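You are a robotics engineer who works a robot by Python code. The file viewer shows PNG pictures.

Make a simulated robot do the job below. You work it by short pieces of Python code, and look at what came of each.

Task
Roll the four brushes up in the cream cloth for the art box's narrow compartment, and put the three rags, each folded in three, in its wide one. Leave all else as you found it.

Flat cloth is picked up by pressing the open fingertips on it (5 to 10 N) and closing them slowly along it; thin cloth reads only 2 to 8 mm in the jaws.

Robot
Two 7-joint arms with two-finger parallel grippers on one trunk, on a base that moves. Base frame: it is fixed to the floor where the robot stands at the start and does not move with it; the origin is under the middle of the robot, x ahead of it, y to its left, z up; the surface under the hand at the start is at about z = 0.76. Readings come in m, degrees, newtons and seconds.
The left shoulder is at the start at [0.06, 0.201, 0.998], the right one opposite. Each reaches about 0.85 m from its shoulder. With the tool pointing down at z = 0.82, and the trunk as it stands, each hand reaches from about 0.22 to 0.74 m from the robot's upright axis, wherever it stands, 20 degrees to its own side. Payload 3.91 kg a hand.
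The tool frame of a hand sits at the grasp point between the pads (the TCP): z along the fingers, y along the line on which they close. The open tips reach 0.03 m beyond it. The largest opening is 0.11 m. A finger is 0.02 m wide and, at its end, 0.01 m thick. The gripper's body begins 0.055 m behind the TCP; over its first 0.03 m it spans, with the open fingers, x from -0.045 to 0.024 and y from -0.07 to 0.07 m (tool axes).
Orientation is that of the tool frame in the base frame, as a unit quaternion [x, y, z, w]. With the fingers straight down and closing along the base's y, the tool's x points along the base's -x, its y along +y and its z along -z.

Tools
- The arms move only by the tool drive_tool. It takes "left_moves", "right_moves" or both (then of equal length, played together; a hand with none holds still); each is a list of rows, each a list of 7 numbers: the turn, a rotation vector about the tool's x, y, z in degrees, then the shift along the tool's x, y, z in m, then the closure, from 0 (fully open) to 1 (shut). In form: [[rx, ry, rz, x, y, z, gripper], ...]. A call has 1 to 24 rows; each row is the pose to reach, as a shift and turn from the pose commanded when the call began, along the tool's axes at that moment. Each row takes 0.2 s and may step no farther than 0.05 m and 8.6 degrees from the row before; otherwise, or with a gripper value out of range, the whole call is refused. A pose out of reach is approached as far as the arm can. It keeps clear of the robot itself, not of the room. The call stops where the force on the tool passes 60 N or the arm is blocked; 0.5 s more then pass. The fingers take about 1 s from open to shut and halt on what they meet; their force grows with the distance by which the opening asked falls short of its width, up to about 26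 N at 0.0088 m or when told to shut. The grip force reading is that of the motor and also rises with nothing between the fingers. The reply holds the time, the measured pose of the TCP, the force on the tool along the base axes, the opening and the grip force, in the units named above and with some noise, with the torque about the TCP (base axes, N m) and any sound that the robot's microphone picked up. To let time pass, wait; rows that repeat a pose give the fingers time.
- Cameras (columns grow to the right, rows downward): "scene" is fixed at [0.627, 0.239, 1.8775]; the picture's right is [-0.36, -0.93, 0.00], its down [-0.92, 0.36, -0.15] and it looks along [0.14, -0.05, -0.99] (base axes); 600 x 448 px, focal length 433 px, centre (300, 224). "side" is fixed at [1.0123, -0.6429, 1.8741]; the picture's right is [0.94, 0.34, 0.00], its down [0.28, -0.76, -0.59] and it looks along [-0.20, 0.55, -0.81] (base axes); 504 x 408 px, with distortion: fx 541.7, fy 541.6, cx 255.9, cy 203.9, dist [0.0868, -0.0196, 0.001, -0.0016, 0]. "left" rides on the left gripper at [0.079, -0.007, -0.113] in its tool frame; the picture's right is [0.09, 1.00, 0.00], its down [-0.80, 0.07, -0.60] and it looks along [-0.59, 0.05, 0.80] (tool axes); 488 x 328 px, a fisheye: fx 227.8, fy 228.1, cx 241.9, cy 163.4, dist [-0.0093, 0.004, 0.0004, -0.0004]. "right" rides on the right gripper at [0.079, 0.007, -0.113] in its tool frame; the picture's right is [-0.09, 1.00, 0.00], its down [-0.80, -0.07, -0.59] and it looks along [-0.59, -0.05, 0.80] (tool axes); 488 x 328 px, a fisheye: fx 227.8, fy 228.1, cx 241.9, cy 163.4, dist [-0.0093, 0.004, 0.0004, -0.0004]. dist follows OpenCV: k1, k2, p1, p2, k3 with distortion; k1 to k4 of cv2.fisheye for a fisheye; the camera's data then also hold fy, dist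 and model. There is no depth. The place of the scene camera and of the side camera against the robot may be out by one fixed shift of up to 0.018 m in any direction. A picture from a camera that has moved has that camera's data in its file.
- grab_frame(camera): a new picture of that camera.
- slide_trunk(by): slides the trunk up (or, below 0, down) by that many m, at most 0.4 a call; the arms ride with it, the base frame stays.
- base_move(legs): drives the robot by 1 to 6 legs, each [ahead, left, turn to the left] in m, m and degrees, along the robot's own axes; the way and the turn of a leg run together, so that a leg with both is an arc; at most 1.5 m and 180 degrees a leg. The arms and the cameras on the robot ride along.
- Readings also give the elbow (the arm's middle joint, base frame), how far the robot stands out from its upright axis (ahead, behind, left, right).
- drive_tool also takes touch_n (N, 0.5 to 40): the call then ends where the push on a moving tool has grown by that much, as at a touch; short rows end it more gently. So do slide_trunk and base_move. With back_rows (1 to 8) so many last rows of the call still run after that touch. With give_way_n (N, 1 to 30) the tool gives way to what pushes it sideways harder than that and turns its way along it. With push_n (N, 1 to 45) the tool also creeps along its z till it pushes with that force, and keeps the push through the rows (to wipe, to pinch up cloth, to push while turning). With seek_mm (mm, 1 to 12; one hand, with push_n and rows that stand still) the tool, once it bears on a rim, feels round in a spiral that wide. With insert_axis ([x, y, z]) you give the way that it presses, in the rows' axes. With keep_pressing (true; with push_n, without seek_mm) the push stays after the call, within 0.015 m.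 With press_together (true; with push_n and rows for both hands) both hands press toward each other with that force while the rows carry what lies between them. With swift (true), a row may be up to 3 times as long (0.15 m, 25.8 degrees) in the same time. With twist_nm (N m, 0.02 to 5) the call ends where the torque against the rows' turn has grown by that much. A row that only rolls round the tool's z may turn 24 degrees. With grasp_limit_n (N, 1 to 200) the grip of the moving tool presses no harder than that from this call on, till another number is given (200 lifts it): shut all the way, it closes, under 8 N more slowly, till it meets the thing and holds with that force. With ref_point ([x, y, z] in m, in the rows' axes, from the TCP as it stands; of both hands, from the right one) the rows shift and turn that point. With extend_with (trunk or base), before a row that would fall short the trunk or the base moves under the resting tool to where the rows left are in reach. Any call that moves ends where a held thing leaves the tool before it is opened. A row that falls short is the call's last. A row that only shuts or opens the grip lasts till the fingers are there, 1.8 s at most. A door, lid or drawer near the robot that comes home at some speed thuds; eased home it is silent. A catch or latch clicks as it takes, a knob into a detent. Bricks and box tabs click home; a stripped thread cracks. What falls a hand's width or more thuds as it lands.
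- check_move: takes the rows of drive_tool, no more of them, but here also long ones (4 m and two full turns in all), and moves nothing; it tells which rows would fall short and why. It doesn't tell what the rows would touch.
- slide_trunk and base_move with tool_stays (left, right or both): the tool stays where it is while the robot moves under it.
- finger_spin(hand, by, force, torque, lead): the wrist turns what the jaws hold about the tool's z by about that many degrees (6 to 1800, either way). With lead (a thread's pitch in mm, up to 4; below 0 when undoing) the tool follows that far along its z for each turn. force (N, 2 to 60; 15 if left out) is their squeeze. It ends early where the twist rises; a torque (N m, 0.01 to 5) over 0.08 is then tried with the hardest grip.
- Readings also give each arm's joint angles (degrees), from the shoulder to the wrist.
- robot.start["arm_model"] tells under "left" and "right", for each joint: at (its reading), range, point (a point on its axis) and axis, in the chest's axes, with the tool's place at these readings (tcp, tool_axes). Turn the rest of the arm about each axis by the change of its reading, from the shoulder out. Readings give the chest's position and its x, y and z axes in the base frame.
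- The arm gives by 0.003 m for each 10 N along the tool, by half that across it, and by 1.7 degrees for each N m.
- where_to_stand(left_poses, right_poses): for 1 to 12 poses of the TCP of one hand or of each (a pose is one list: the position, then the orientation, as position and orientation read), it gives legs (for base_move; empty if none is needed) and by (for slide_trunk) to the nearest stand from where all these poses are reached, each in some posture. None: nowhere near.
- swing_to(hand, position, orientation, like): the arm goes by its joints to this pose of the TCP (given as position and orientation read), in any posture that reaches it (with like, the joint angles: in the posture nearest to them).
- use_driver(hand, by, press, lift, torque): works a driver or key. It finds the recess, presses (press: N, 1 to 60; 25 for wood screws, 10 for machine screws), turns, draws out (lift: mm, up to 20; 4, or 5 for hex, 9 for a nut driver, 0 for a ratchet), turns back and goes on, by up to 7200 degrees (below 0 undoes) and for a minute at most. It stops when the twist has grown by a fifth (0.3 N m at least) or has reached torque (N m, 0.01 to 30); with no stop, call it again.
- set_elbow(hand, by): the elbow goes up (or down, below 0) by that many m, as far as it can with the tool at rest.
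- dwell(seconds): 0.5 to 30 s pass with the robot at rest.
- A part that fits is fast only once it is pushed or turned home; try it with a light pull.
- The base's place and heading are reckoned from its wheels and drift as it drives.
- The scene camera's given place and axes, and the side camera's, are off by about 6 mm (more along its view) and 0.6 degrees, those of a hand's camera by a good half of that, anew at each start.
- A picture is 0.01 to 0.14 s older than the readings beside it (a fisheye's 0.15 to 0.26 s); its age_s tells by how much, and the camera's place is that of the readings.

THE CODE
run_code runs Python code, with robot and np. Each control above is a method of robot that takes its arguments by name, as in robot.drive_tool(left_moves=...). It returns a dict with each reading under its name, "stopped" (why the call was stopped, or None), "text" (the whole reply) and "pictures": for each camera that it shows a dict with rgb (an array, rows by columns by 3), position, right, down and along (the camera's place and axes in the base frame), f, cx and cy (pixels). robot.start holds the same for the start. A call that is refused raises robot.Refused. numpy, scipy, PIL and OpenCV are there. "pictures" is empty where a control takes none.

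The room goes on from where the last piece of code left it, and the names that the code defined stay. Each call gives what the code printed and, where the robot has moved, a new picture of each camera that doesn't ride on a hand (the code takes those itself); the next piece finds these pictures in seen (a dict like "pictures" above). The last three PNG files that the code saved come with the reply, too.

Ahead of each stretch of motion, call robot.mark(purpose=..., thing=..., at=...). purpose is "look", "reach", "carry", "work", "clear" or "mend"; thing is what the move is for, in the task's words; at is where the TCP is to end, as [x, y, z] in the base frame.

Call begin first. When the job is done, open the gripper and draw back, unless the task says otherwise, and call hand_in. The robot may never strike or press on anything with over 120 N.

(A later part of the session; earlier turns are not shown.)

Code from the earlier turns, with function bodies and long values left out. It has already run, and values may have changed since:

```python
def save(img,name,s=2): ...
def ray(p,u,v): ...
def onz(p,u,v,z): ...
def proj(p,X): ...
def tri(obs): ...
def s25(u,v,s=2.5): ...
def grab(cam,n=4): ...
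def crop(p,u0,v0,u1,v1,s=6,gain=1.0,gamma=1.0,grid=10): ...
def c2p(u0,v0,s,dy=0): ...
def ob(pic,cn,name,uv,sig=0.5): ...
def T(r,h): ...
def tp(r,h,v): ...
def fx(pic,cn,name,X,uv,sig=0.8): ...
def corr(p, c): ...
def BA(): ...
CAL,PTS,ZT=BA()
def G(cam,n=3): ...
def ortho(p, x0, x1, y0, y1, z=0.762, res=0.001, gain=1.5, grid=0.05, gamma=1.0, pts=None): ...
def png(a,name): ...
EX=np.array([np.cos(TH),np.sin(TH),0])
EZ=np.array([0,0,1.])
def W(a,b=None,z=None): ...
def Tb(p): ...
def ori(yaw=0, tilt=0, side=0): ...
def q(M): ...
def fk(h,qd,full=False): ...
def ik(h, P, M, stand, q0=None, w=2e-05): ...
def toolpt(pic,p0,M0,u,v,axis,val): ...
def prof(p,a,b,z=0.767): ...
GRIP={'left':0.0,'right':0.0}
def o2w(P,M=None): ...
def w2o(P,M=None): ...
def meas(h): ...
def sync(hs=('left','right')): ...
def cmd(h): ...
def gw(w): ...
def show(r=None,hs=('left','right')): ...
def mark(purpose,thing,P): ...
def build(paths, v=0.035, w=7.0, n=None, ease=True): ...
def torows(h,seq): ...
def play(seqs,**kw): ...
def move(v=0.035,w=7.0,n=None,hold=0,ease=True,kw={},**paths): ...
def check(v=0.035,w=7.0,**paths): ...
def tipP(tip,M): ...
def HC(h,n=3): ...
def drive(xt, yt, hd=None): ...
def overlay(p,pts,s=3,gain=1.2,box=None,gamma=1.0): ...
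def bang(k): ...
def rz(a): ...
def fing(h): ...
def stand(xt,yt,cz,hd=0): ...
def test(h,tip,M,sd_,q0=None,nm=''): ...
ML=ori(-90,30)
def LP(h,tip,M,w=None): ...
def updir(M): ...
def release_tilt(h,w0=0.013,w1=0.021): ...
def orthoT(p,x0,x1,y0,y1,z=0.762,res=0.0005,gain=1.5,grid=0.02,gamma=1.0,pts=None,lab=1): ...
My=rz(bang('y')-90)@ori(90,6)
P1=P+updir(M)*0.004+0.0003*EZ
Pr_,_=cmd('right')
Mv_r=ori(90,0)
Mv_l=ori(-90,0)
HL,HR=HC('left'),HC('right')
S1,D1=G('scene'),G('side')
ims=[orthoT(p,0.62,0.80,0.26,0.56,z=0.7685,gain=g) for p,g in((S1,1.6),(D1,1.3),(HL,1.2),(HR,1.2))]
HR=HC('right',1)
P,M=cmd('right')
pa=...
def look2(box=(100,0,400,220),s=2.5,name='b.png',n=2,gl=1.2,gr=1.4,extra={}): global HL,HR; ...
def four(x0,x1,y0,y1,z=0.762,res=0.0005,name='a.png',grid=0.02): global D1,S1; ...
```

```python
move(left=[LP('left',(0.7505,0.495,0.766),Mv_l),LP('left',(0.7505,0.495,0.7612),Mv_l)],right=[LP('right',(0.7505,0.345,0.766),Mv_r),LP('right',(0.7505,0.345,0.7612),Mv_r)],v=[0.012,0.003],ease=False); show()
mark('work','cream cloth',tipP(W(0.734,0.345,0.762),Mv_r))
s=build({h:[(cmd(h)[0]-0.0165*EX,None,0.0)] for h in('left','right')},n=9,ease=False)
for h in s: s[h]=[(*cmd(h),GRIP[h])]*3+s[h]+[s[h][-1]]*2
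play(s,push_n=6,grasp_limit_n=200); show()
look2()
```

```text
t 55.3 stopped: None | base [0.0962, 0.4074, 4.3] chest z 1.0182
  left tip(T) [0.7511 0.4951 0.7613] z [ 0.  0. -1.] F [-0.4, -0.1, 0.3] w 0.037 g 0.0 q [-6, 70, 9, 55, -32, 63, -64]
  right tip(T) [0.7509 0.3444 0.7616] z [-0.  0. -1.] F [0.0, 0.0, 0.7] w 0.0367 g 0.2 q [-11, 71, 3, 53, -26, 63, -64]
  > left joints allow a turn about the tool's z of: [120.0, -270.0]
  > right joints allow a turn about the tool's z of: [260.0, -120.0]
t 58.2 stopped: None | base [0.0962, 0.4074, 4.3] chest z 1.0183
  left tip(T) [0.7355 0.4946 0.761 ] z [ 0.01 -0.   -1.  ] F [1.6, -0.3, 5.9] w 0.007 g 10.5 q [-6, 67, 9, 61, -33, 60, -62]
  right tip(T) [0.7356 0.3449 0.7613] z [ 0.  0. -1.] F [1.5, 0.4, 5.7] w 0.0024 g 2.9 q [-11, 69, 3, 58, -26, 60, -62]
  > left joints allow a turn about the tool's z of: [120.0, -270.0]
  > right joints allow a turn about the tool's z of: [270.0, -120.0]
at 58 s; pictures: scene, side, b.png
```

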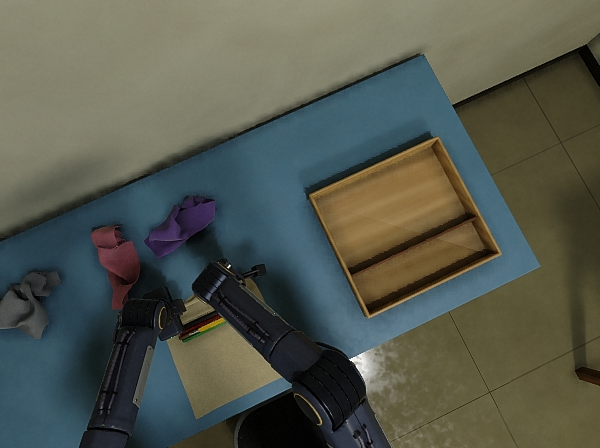

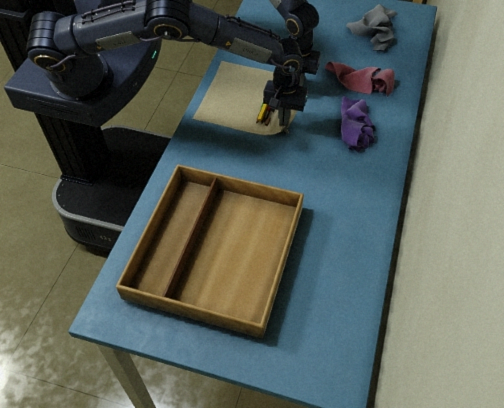

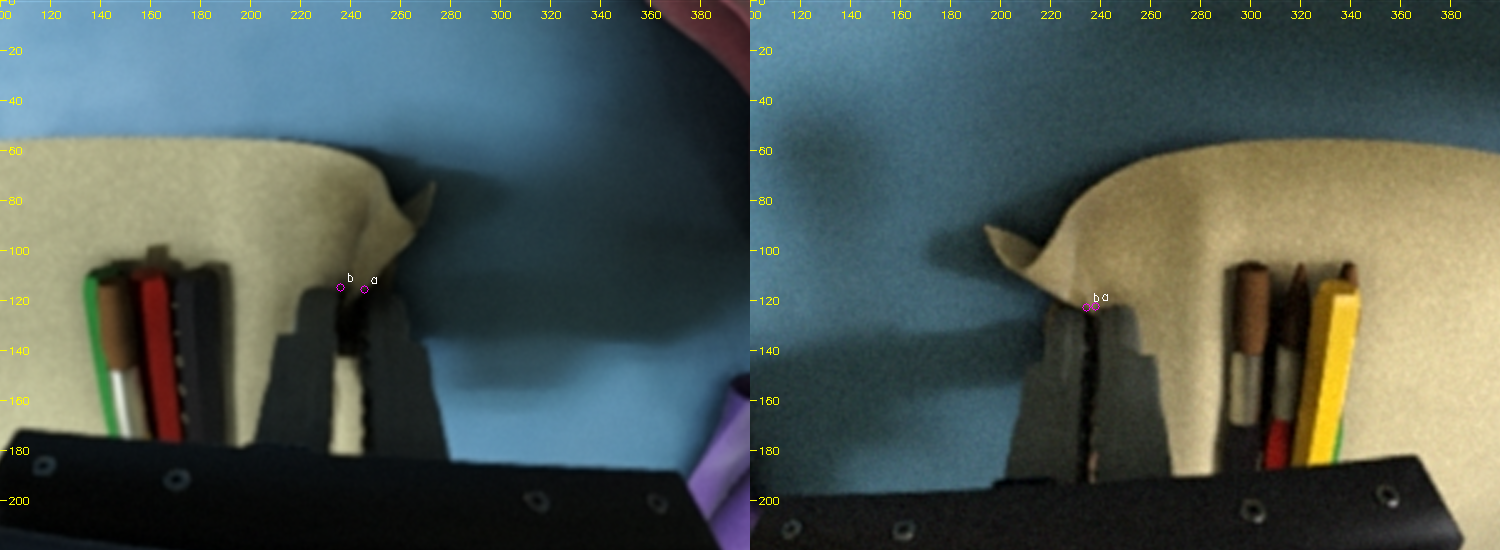

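```python
YL,YR=0.495,0.345
def both(path,yl=None,yr=None):
    yl=YL if yl is None else yl; yr=YR if yr is None else yr
    return dict(left=[LP('left',(x,yl,z),ori(-90,t),w) for x,z,t,w in path],right=[LP('right',(x,yr,z),ori(90,t),w) for x,z,t,w in path])
mark('work','cream cloth',tipP(W(0.668,0.345,0.80),ori(90,50)))
pa=both([(0.734,0.777,5,None),(0.722,0.795,15,None),(0.697,0.807,32,None),(0.669,0.803,50,None)])
check(**pa); move(**pa,v=0.008,w=4.5); show()
look2(); four(0.58,0.78,0.26,0.58,z=0.775)
```

```text
9 rows: every row is in reach
t 62.5 stopped: None | base [0.0962, 0.4074, 4.3] chest z 1.0185
  left tip(T) [0.6675 0.4955 0.8004] z [ 0.76  0.   -0.65] F [-0.4, 0.3, 0.1] w 0.0019 g 25.5 q [-4, 53, 12, 119, -142, 50, 47]
  right tip(T) [0.6676 0.3452 0.8   ] z [ 0.76 -0.   -0.65] F [-0.3, 0.2, -0.2] w 0.0019 g 26.2 q [-70, 85, -62, 117, -22, -28, -12]
  > left joints allow a turn about the tool's z of: [40.0, -200.0]
  > right joints allow a turn about the tool's z of: [360.0, -20.0]
at 63 s; pictures: scene, side, b.png, a.png
```

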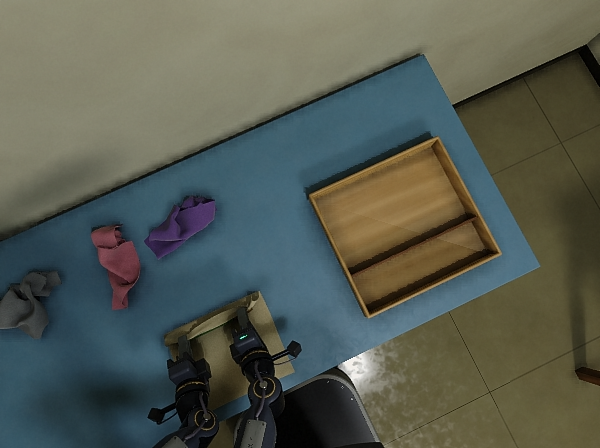

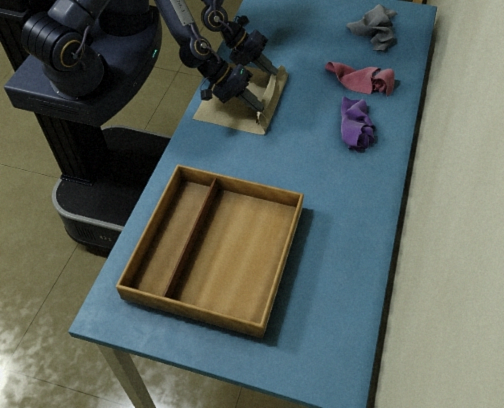

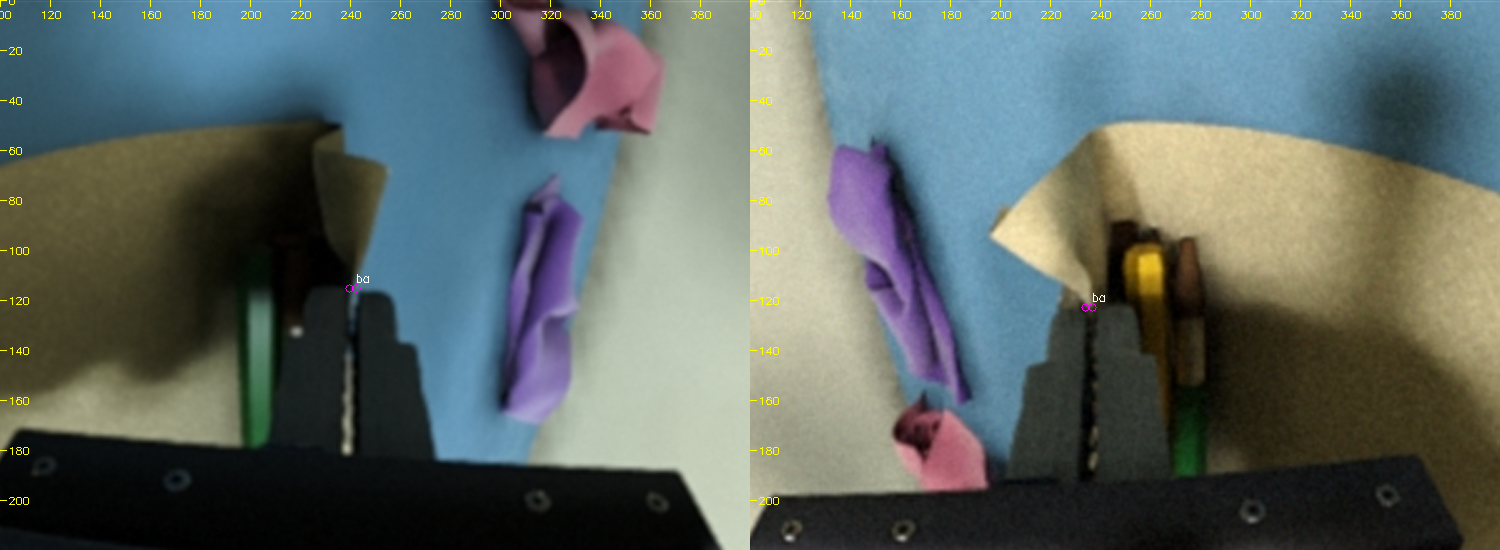

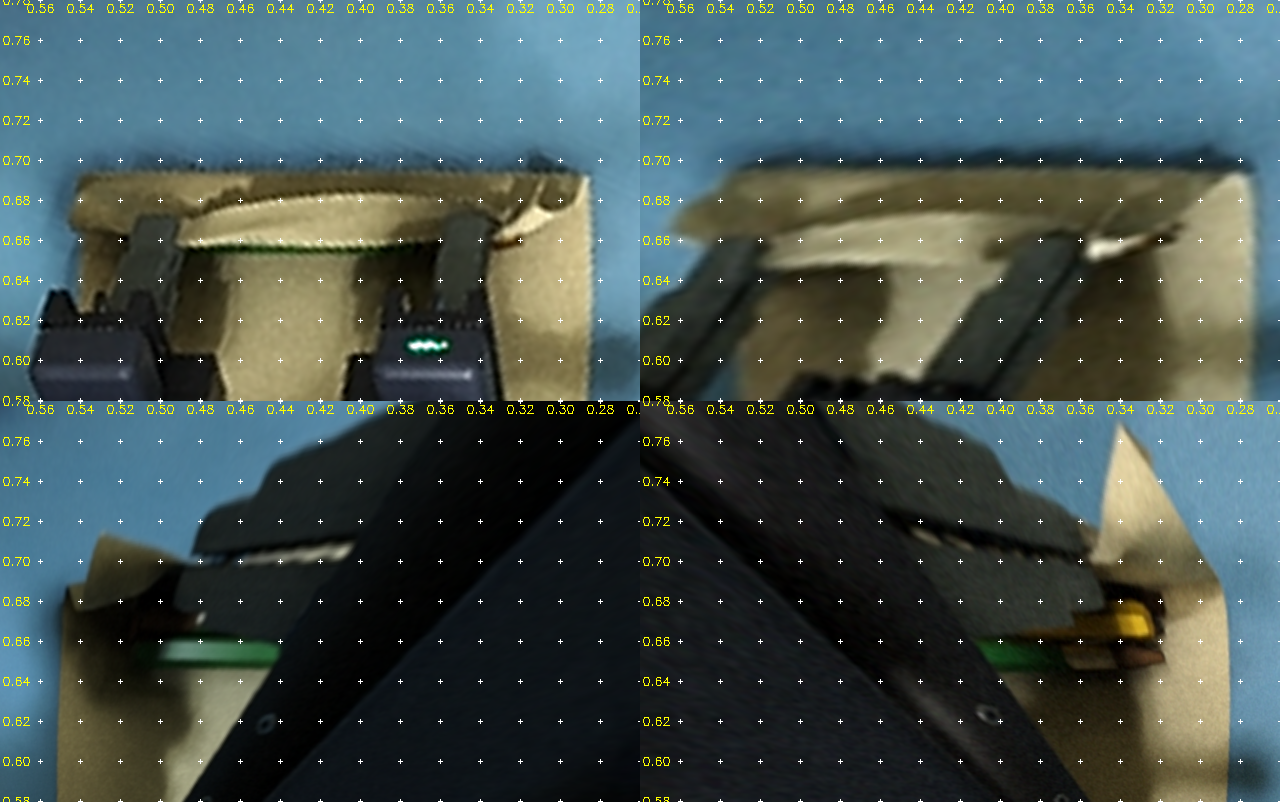

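```python
sync()
mark('work','cream cloth',tipP(W(0.648,0.345,0.797),ori(90,55)))
move(**both([(0.648,0.797,55,None)]),v=0.005,w=3); show()
look2(); four(0.44,0.74,0.26,0.58,z=0.775,res=0.0006)
```

```text
t 64.7 stopped: None | base [0.0962, 0.4074, 4.3] chest z 1.0185
  left tip(T) [0.6483 0.4954 0.7971] z [ 0.82 -0.   -0.57] F [0.0, 0.2, 0.3] w 0.0019 g 26.2 q [8, 60, 26, 124, -151, 67, 44]
  right tip(T) [0.6479 0.3453 0.797 ] z [ 0.82  0.   -0.57] F [0.0, -0.2, -0.4] w 0.0019 g 26.4 q [-76, 94, -63, 122, -9, -34, -12]
  > left joints allow a turn about the tool's z of: [0.0, -170.0]
  > right joints allow a turn about the tool's z of: [360.0, 0.0]
at 65 s; pictures: scene, side, b.png, a.png
```

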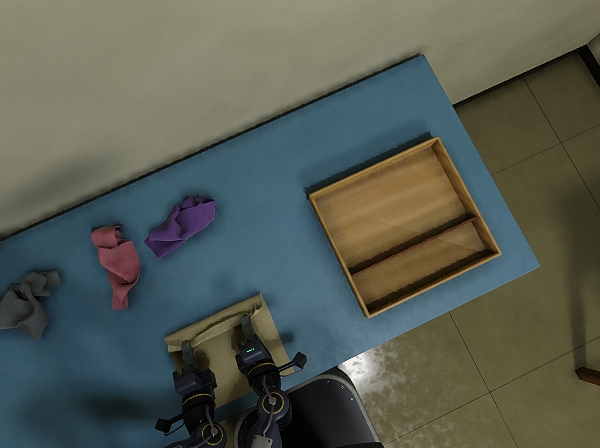

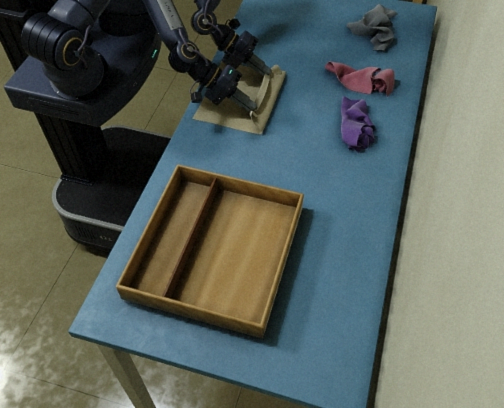

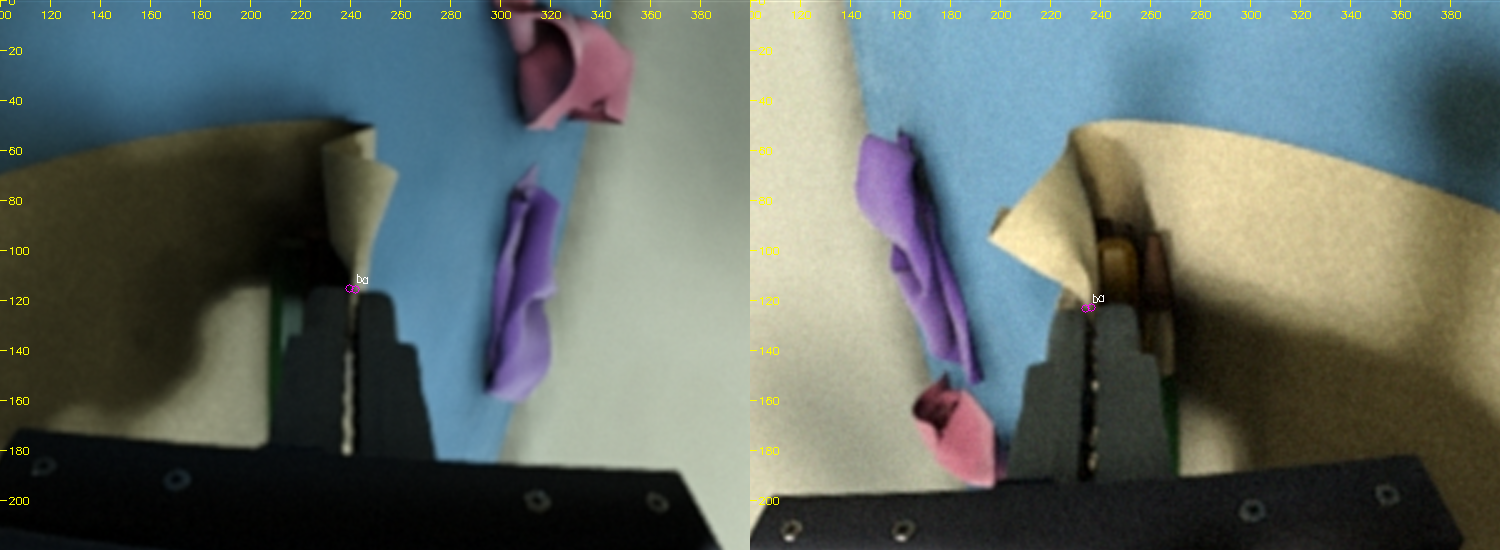

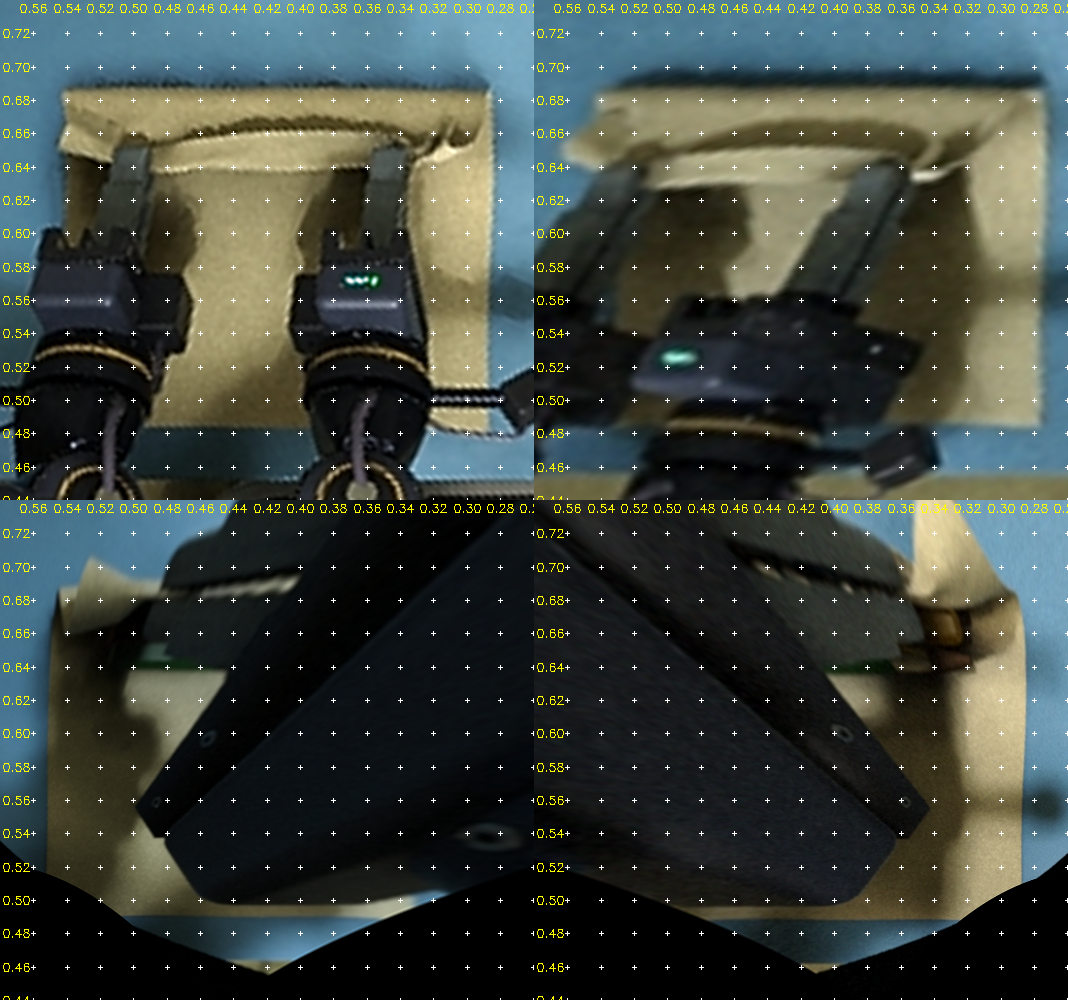

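```python
sync()
mark('clear','cream cloth',cmd('right')[0]+0.03*updir(cmd('right')[1]))
move(**{h:[(cmd(h)[0]+0.03*updir(cmd(h)[1]),None,0.062)] for h in('left','right')},n=6,hold=1,ease=False); show()
look2(); four(0.54,0.74,0.26,0.58,z=0.78,res=0.0005)
```

```text
t 67.1 stopped: None | base [0.0962, 0.4074, 4.3] chest z 1.0179
  left tip(T) [0.6656 0.4955 0.822 ] z [ 0.82 -0.   -0.57] F [0.0, 0.4, 0.4] w 0.0616 g 0.1 q [8, 55, 27, 122, -147, 63, 41]
  right tip(T) [0.6654 0.345  0.8218] z [ 0.82 -0.   -0.57] F [-0.2, -0.1, -0.1] w 0.0618 g 0.1 q [-75, 89, -66, 120, -16, -32, -12]
  > left joints allow a turn about the tool's z of: [60.0, -190.0]
  > right joints allow a turn about the tool's z of: [360.0, -10.0]
at 67 s; pictures: scene, side, b.png, a.png
```

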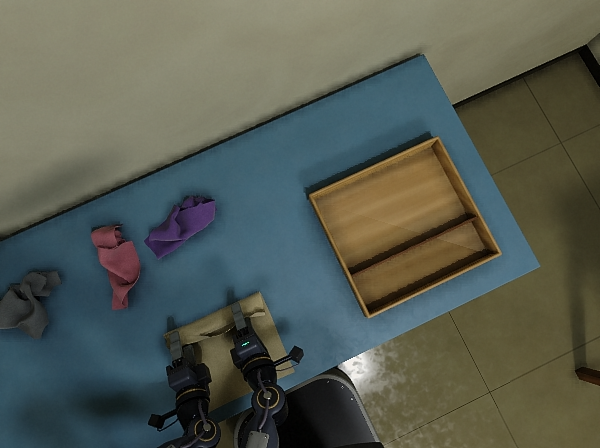

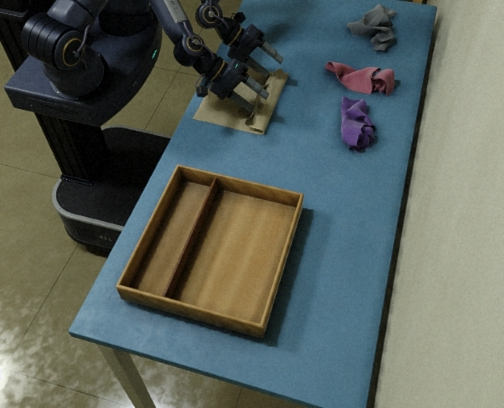

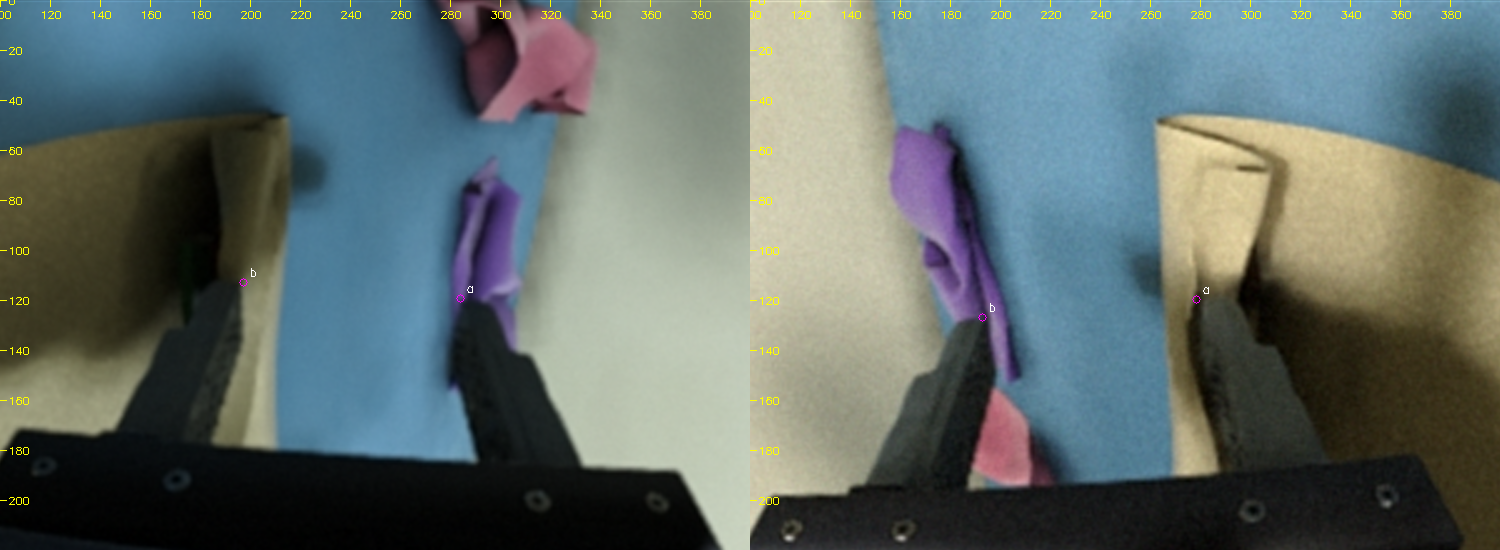

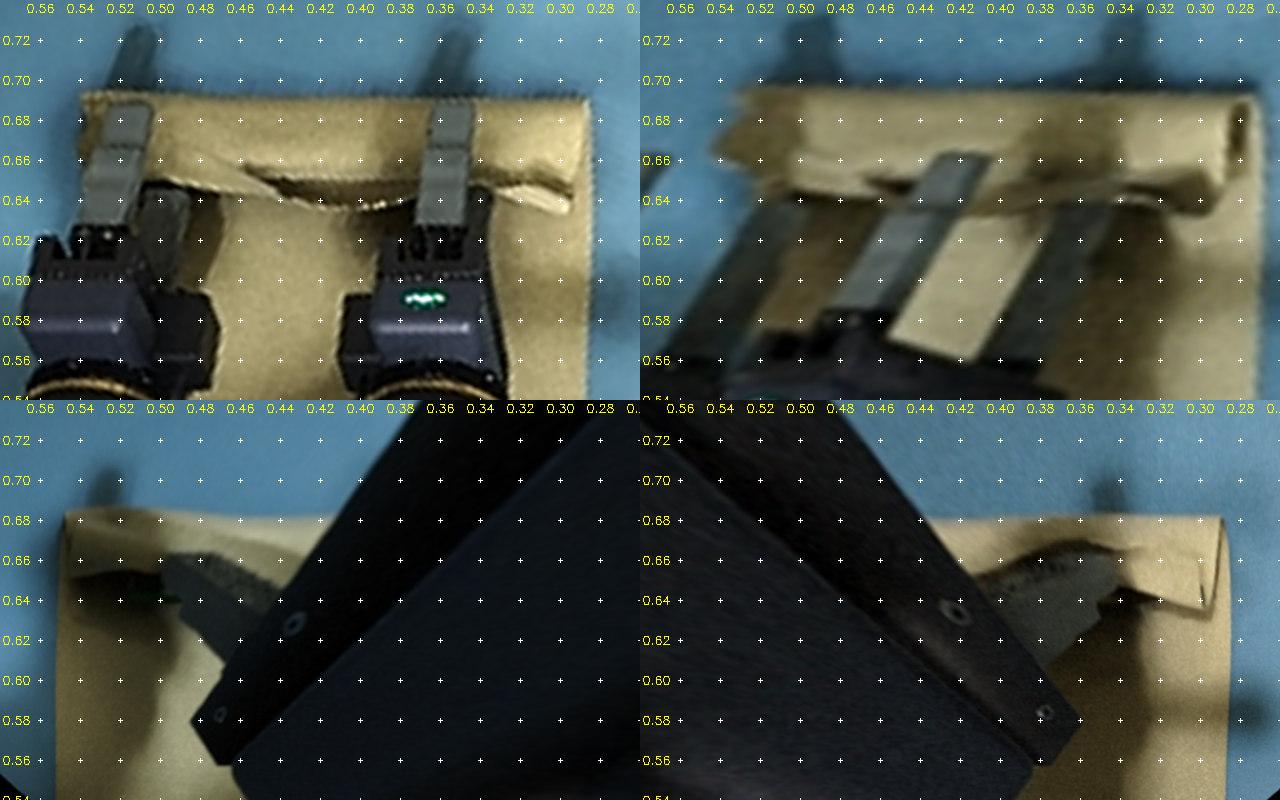

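```python
HL,HR=HC('left',5),HC('right',5); S1,D1=G('scene',5),G('side',5)
png(np.hstack([crop(HL,150,30,260,190,s=6,gain=2.2),crop(HR,230,30,340,190,s=6,gain=1.2)]),'a.png')
png(np.hstack([crop(S1,155,280,275,370,s=7,gain=1.6),crop(D1,225,55,305,145,s=7,gain=1.3)]),'b.png')
```

```text
at 67 s; pictures: a.png, b.png
```

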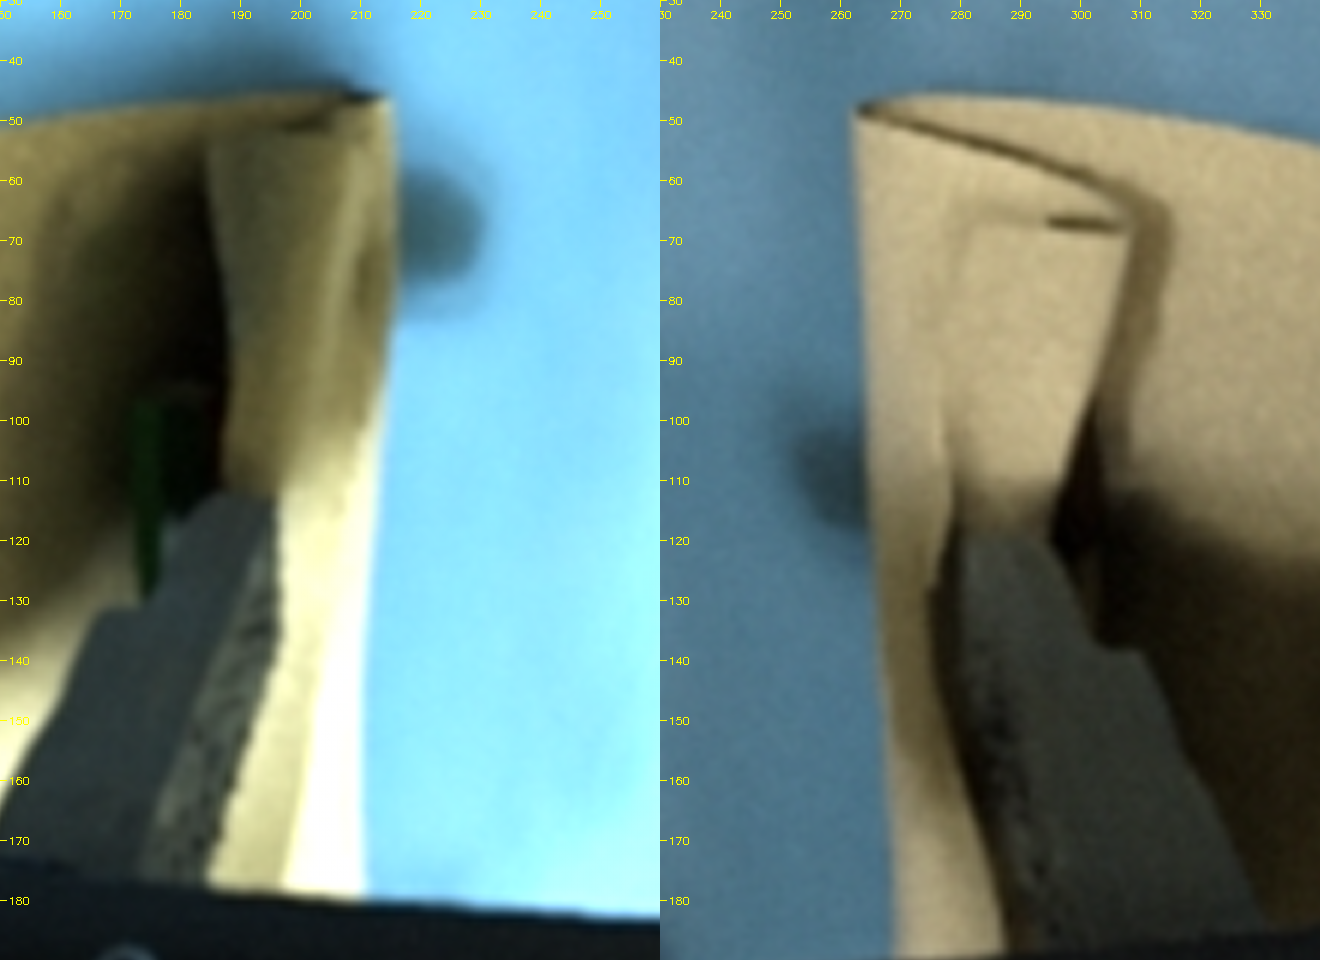

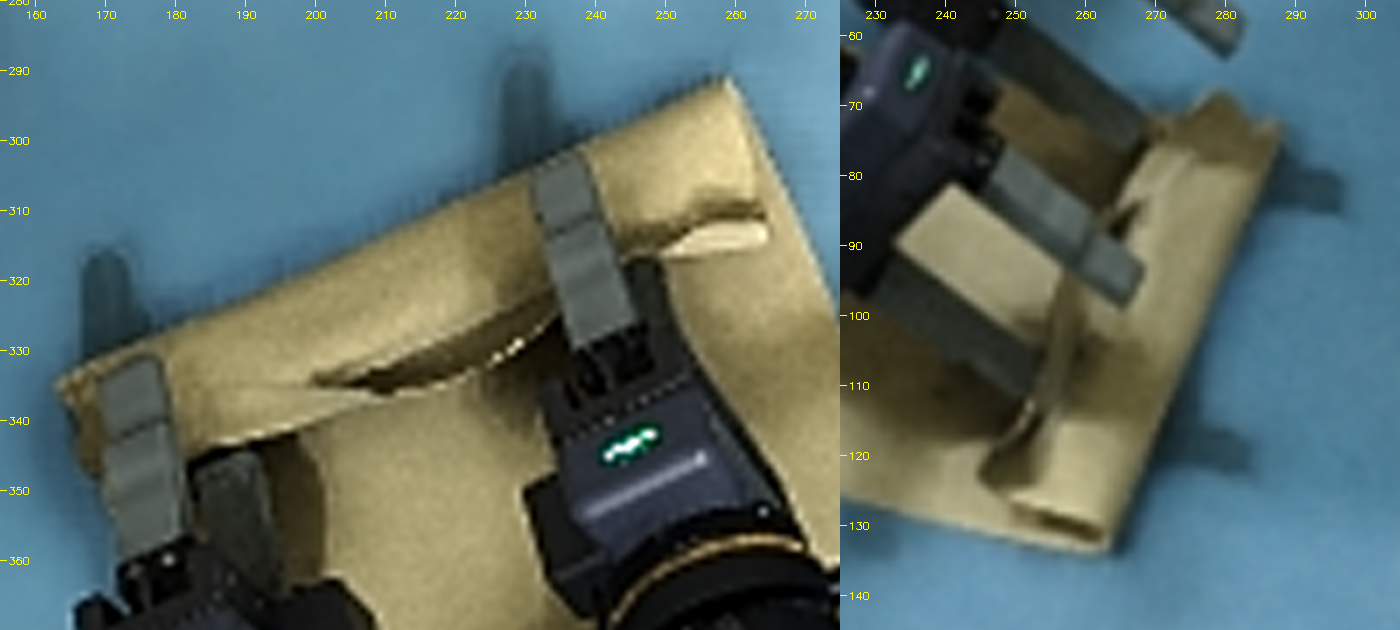

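```python
sync()
mark('reach','cream cloth',tipP(W(0.659,0.36,0.803),ori(90,0)))
pa=both([(0.652,0.822,40,0.075),(0.657,0.808,15,0.08),(0.659,0.803,0,0.08)],yl=0.495,yr=0.345)
check(**pa); move(**pa,v=0.02,w=6.5); show()
HL,HR=HC('left',3),HC('right',3); S1,D1=G('scene',3),G('side',3)
png(np.hstack([crop(HL,170,30,320,190,s=5,gain=1.5),crop(HR,160,30,310,190,s=5,gain=1.3)]),'a.png')
png(np.hstack([crop(S1,155,280,275,370,s=7,gain=1.6),crop(D1,225,55,305,145,s=7,gain=1.3)]),'b.png')
```

```text
9 rows: every row is in reach
t 69.6 stopped: None | base [0.0962, 0.4074, 4.3] chest z 1.0179
  left tip(T) [0.6585 0.4941 0.8028] z [ 0. -0. -1.] F [-0.6, 0.2, 0.3] w 0.0802 g 0.0 q [8, 58, 35, 83, -56, 65, -42]
  right tip(T) [0.6593 0.3447 0.8031] z [-0.  0. -1.] F [0.0, 0.3, 0.1] w 0.0807 g 0.1 q [-13, 55, 6, 81, -30, 54, -53]
  > left joints allow a turn about the tool's z of: [130.0, -280.0]
  > right joints allow a turn about the tool's z of: [280.0, -130.0]
at 70 s; pictures: scene, side, a.png, b.png
```

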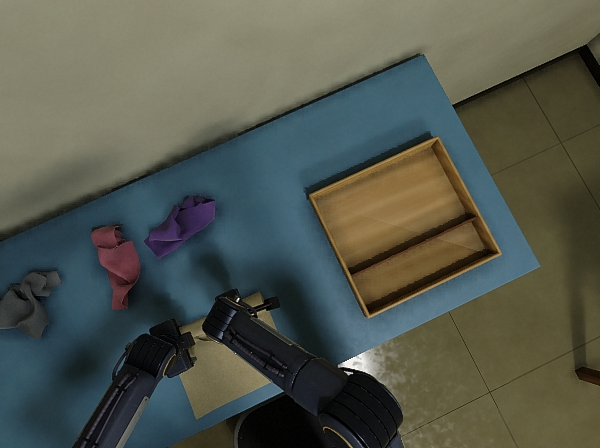

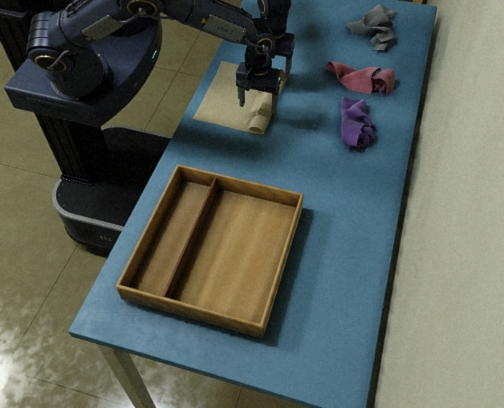

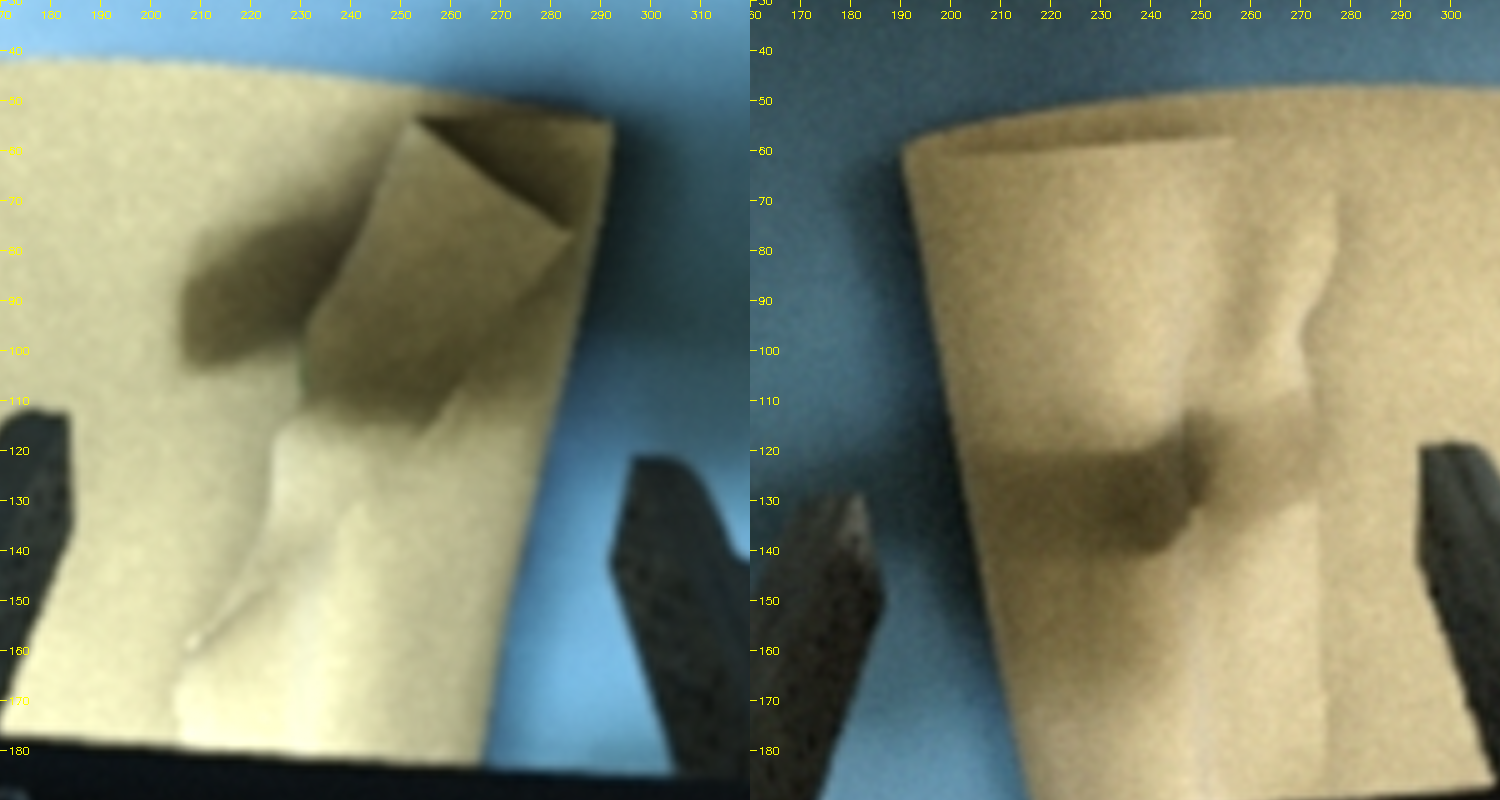

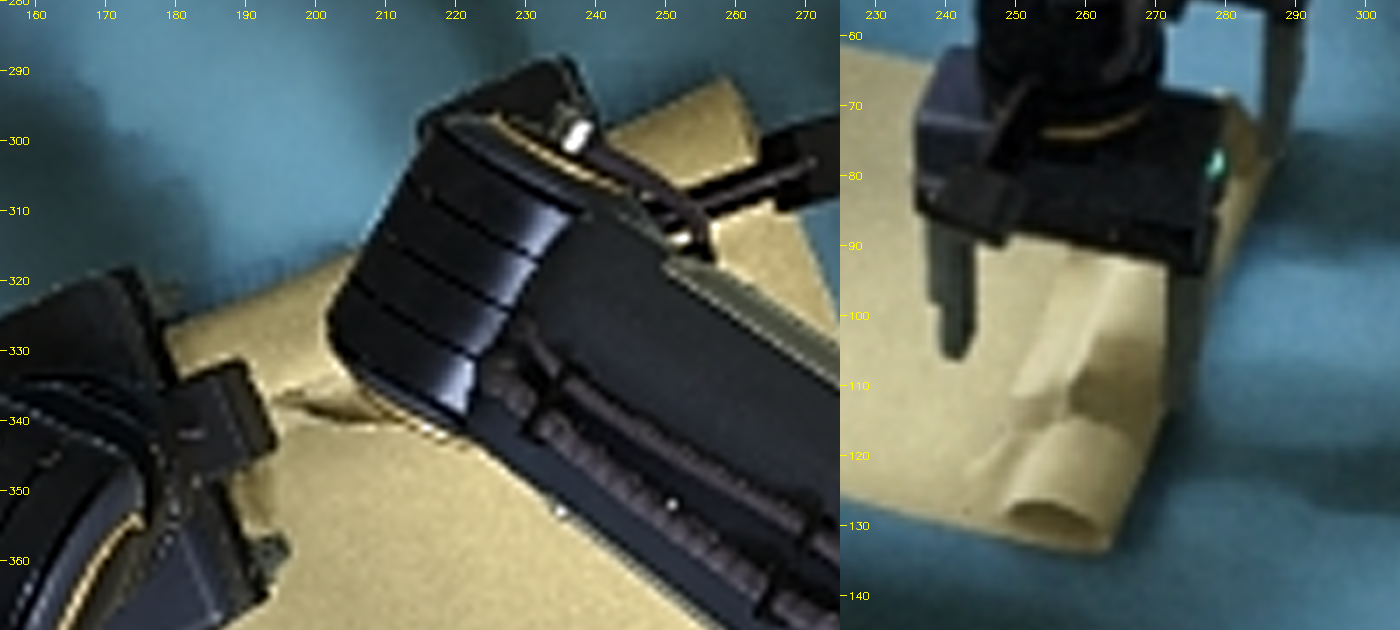

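```python
for z in (0.775,0.785,0.795,0.805):
    print(z,'corner',Tb(onz(HL,284.5,77,z)).round(3),'foldend',Tb(onz(HL,253,53.5,z)).round(3),'edge mid',Tb(onz(HL,254,119,z)).round(3),'side top',Tb(onz(D1,279.5,68,z)).round(3))
print([ (Tb(a).round(3),b) for a,b in (tri([(HL,284.5,77),(D1,279.5,68)]),tri([(HL,253,53.5),(D1,279.5,68)]))])
four(0.58,0.72,0.26,0.58,z=0.767,res=0.0005)
```

```text
0.775 corner [0.691 0.528 0.775] foldend [0.665 0.544 0.775] edge mid [0.671 0.489 0.775] side top [0.664 0.55  0.775]
0.785 corner [0.689 0.53  0.785] foldend [0.664 0.546 0.785] edge mid [0.67  0.494 0.785] side top [0.667 0.539 0.785]
0.795 corner [0.687 0.533 0.795] foldend [0.663 0.547 0.795] edge mid [0.669 0.498 0.795] side top [0.67  0.527 0.795]
0.805 corner [0.684 0.535 0.805] foldend [0.663 0.549 0.805] edge mid [0.668 0.503 0.805] side top [0.672 0.516 0.805]
[(array([0.678, 0.53 , 0.796]), [0.0089, 0.0089]), (array([0.665, 0.545, 0.78 ]), [0.0005, 0.0005])]
at 70 s; pictures: a.png
```

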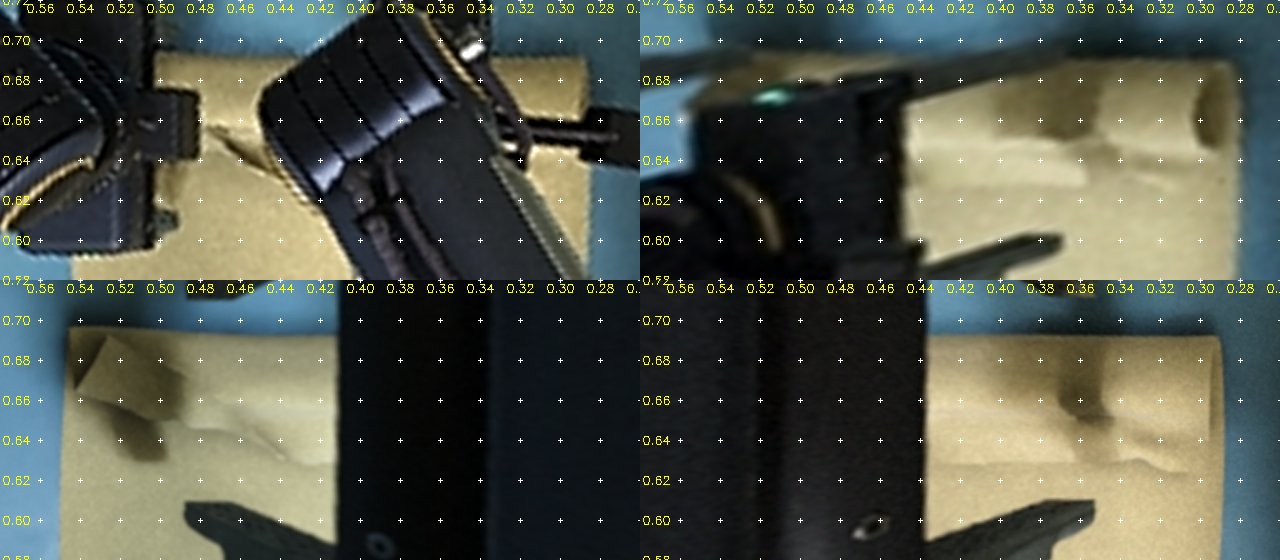

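```python
sync()
mark('mend','cream cloth',tipP(W(0.575,0.505,0.778),Mv_l))
pth=[(0.702,0.510,0.7835),(0.684,0.510,0.7825),(0.664,0.508,0.790),(0.650,0.507,0.7915),(0.631,0.507,0.788),(0.612,0.507,0.777)]
move(left=[LP('left',(x-0.04,y,z),Mv_l) for x,y,z in pth],v=[0.01,0.007,0.007,0.007,0.008,0.009]); show()
HL,HR=HC('left',3),HC('right',3); S1,D1=G('scene',3),G('side',3)
png(np.hstack([crop(HL,220,20,420,190,s=4,gain=1.3),crop(HR,160,20,310,190,s=4,gain=1.3)]),'a.png')
png(np.hstack([crop(S1,155,280,275,370,s=7,gain=1.6),crop(D1,225,55,305,145,s=7,gain=1.3)]),'b.png')
```

```text
t 73.3 stopped: None | base [0.0962, 0.4074, 4.3] chest z 1.0183
  left tip(T) [0.5719 0.5069 0.7773] z [-0.  0. -1.] F [0.0, -0.1, 0.2] w 0.0802 g 0.1 q [12, 52, 34, 104, -62, 55, -30]
  right tip(T) [0.6595 0.3448 0.8028] z [-0. -0. -1.] F [0.0, 0.3, 0.1] w 0.0807 g 0.0 q [-13, 55, 6, 81, -30, 54, -53]
  > left joints allow a turn about the tool's z of: [150.0, -300.0]
at 73 s; pictures: scene, side, a.png, b.png
```

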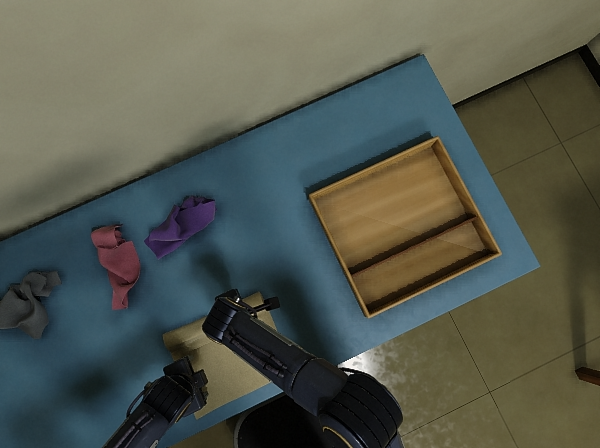

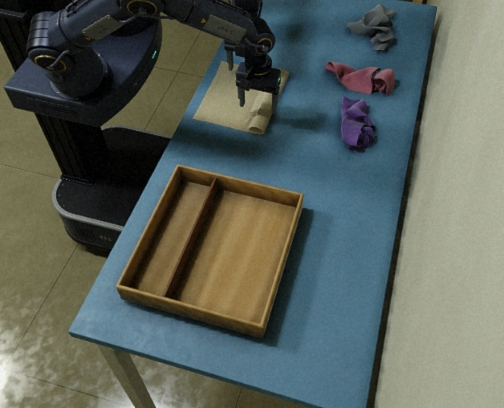

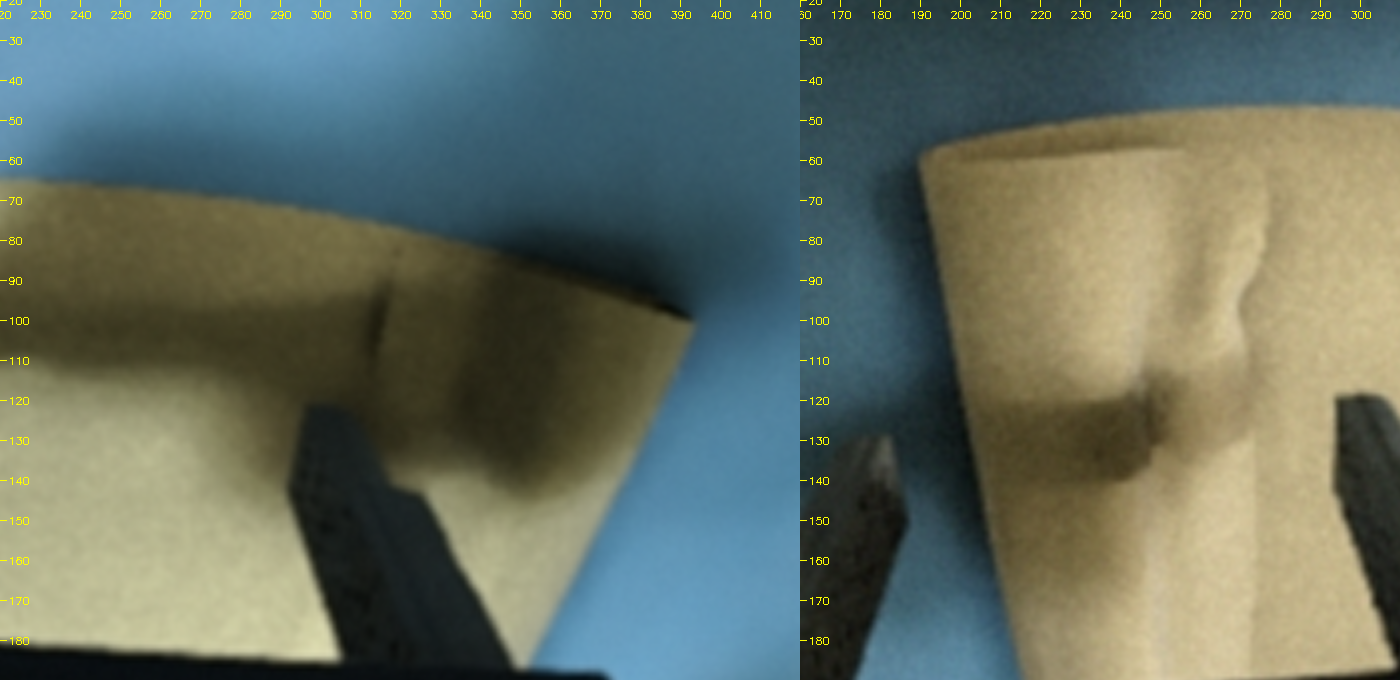

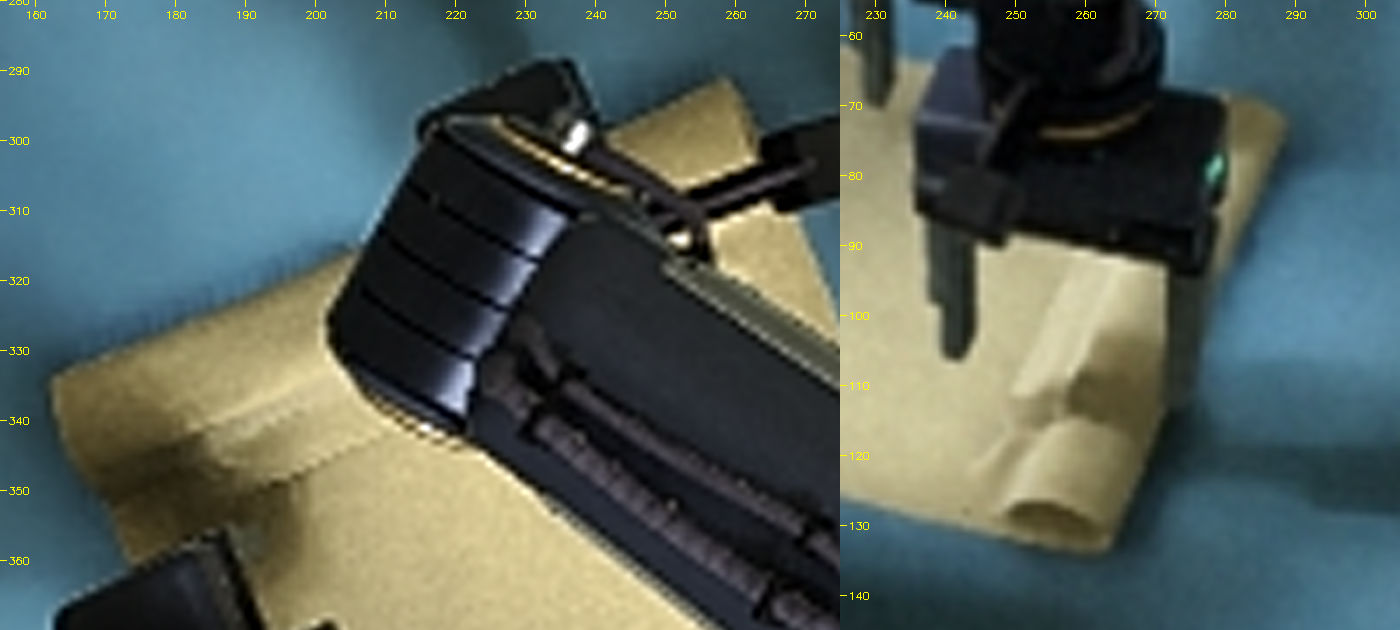

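```python
sync()
YA,YB=0.452,0.392
mark('reach','brushes in the cream cloth',tipP(W(0.663,YA,0.7635),Mv_l))
pa=dict(left=[LP('left',(0.59,0.50,0.80),Mv_l,0.085),LP('left',(0.657,0.46,0.80),Mv_l,0.088),LP('left',(0.662,YA,0.7638),Mv_l,0.088)],
        right=[LP('right',(0.662,0.335,0.81),Mv_r),LP('right',(0.67,0.305,0.825),ori(90,-8),0.065),LP('right',(0.675,0.30,0.83),ori(90,-12),0.06)])
move(**pa,v=[0.02,0.025,0.012]); show()
look2(box=(120,0,400,200),s=2.6); four(0.58,0.74,0.26,0.58,z=0.767,res=0.0005)
```

```text
t 75.4 stopped: None | base [0.0962, 0.4074, 4.3] chest z 1.0184
  left tip(T) [0.6625 0.4525 0.764 ] z [ 0. -0. -1.] F [-0.1, 0.2, 0.4] w 0.0883 g 0.1 q [4, 66, 34, 79, -59, 63, -38]
  right tip(T) [0.6745 0.2998 0.8295] z [-0.2   0.   -0.98] F [-0.1, 0.1, 0.3] w 0.0605 g 0.1 q [-6, 58, 9, 66, -25, 75, -65]
  > left joints allow a turn about the tool's z of: [140.0, -280.0]
  > right joints allow a turn about the tool's z of: [280.0, -120.0]
at 75 s; pictures: scene, side, b.png, a.png
```

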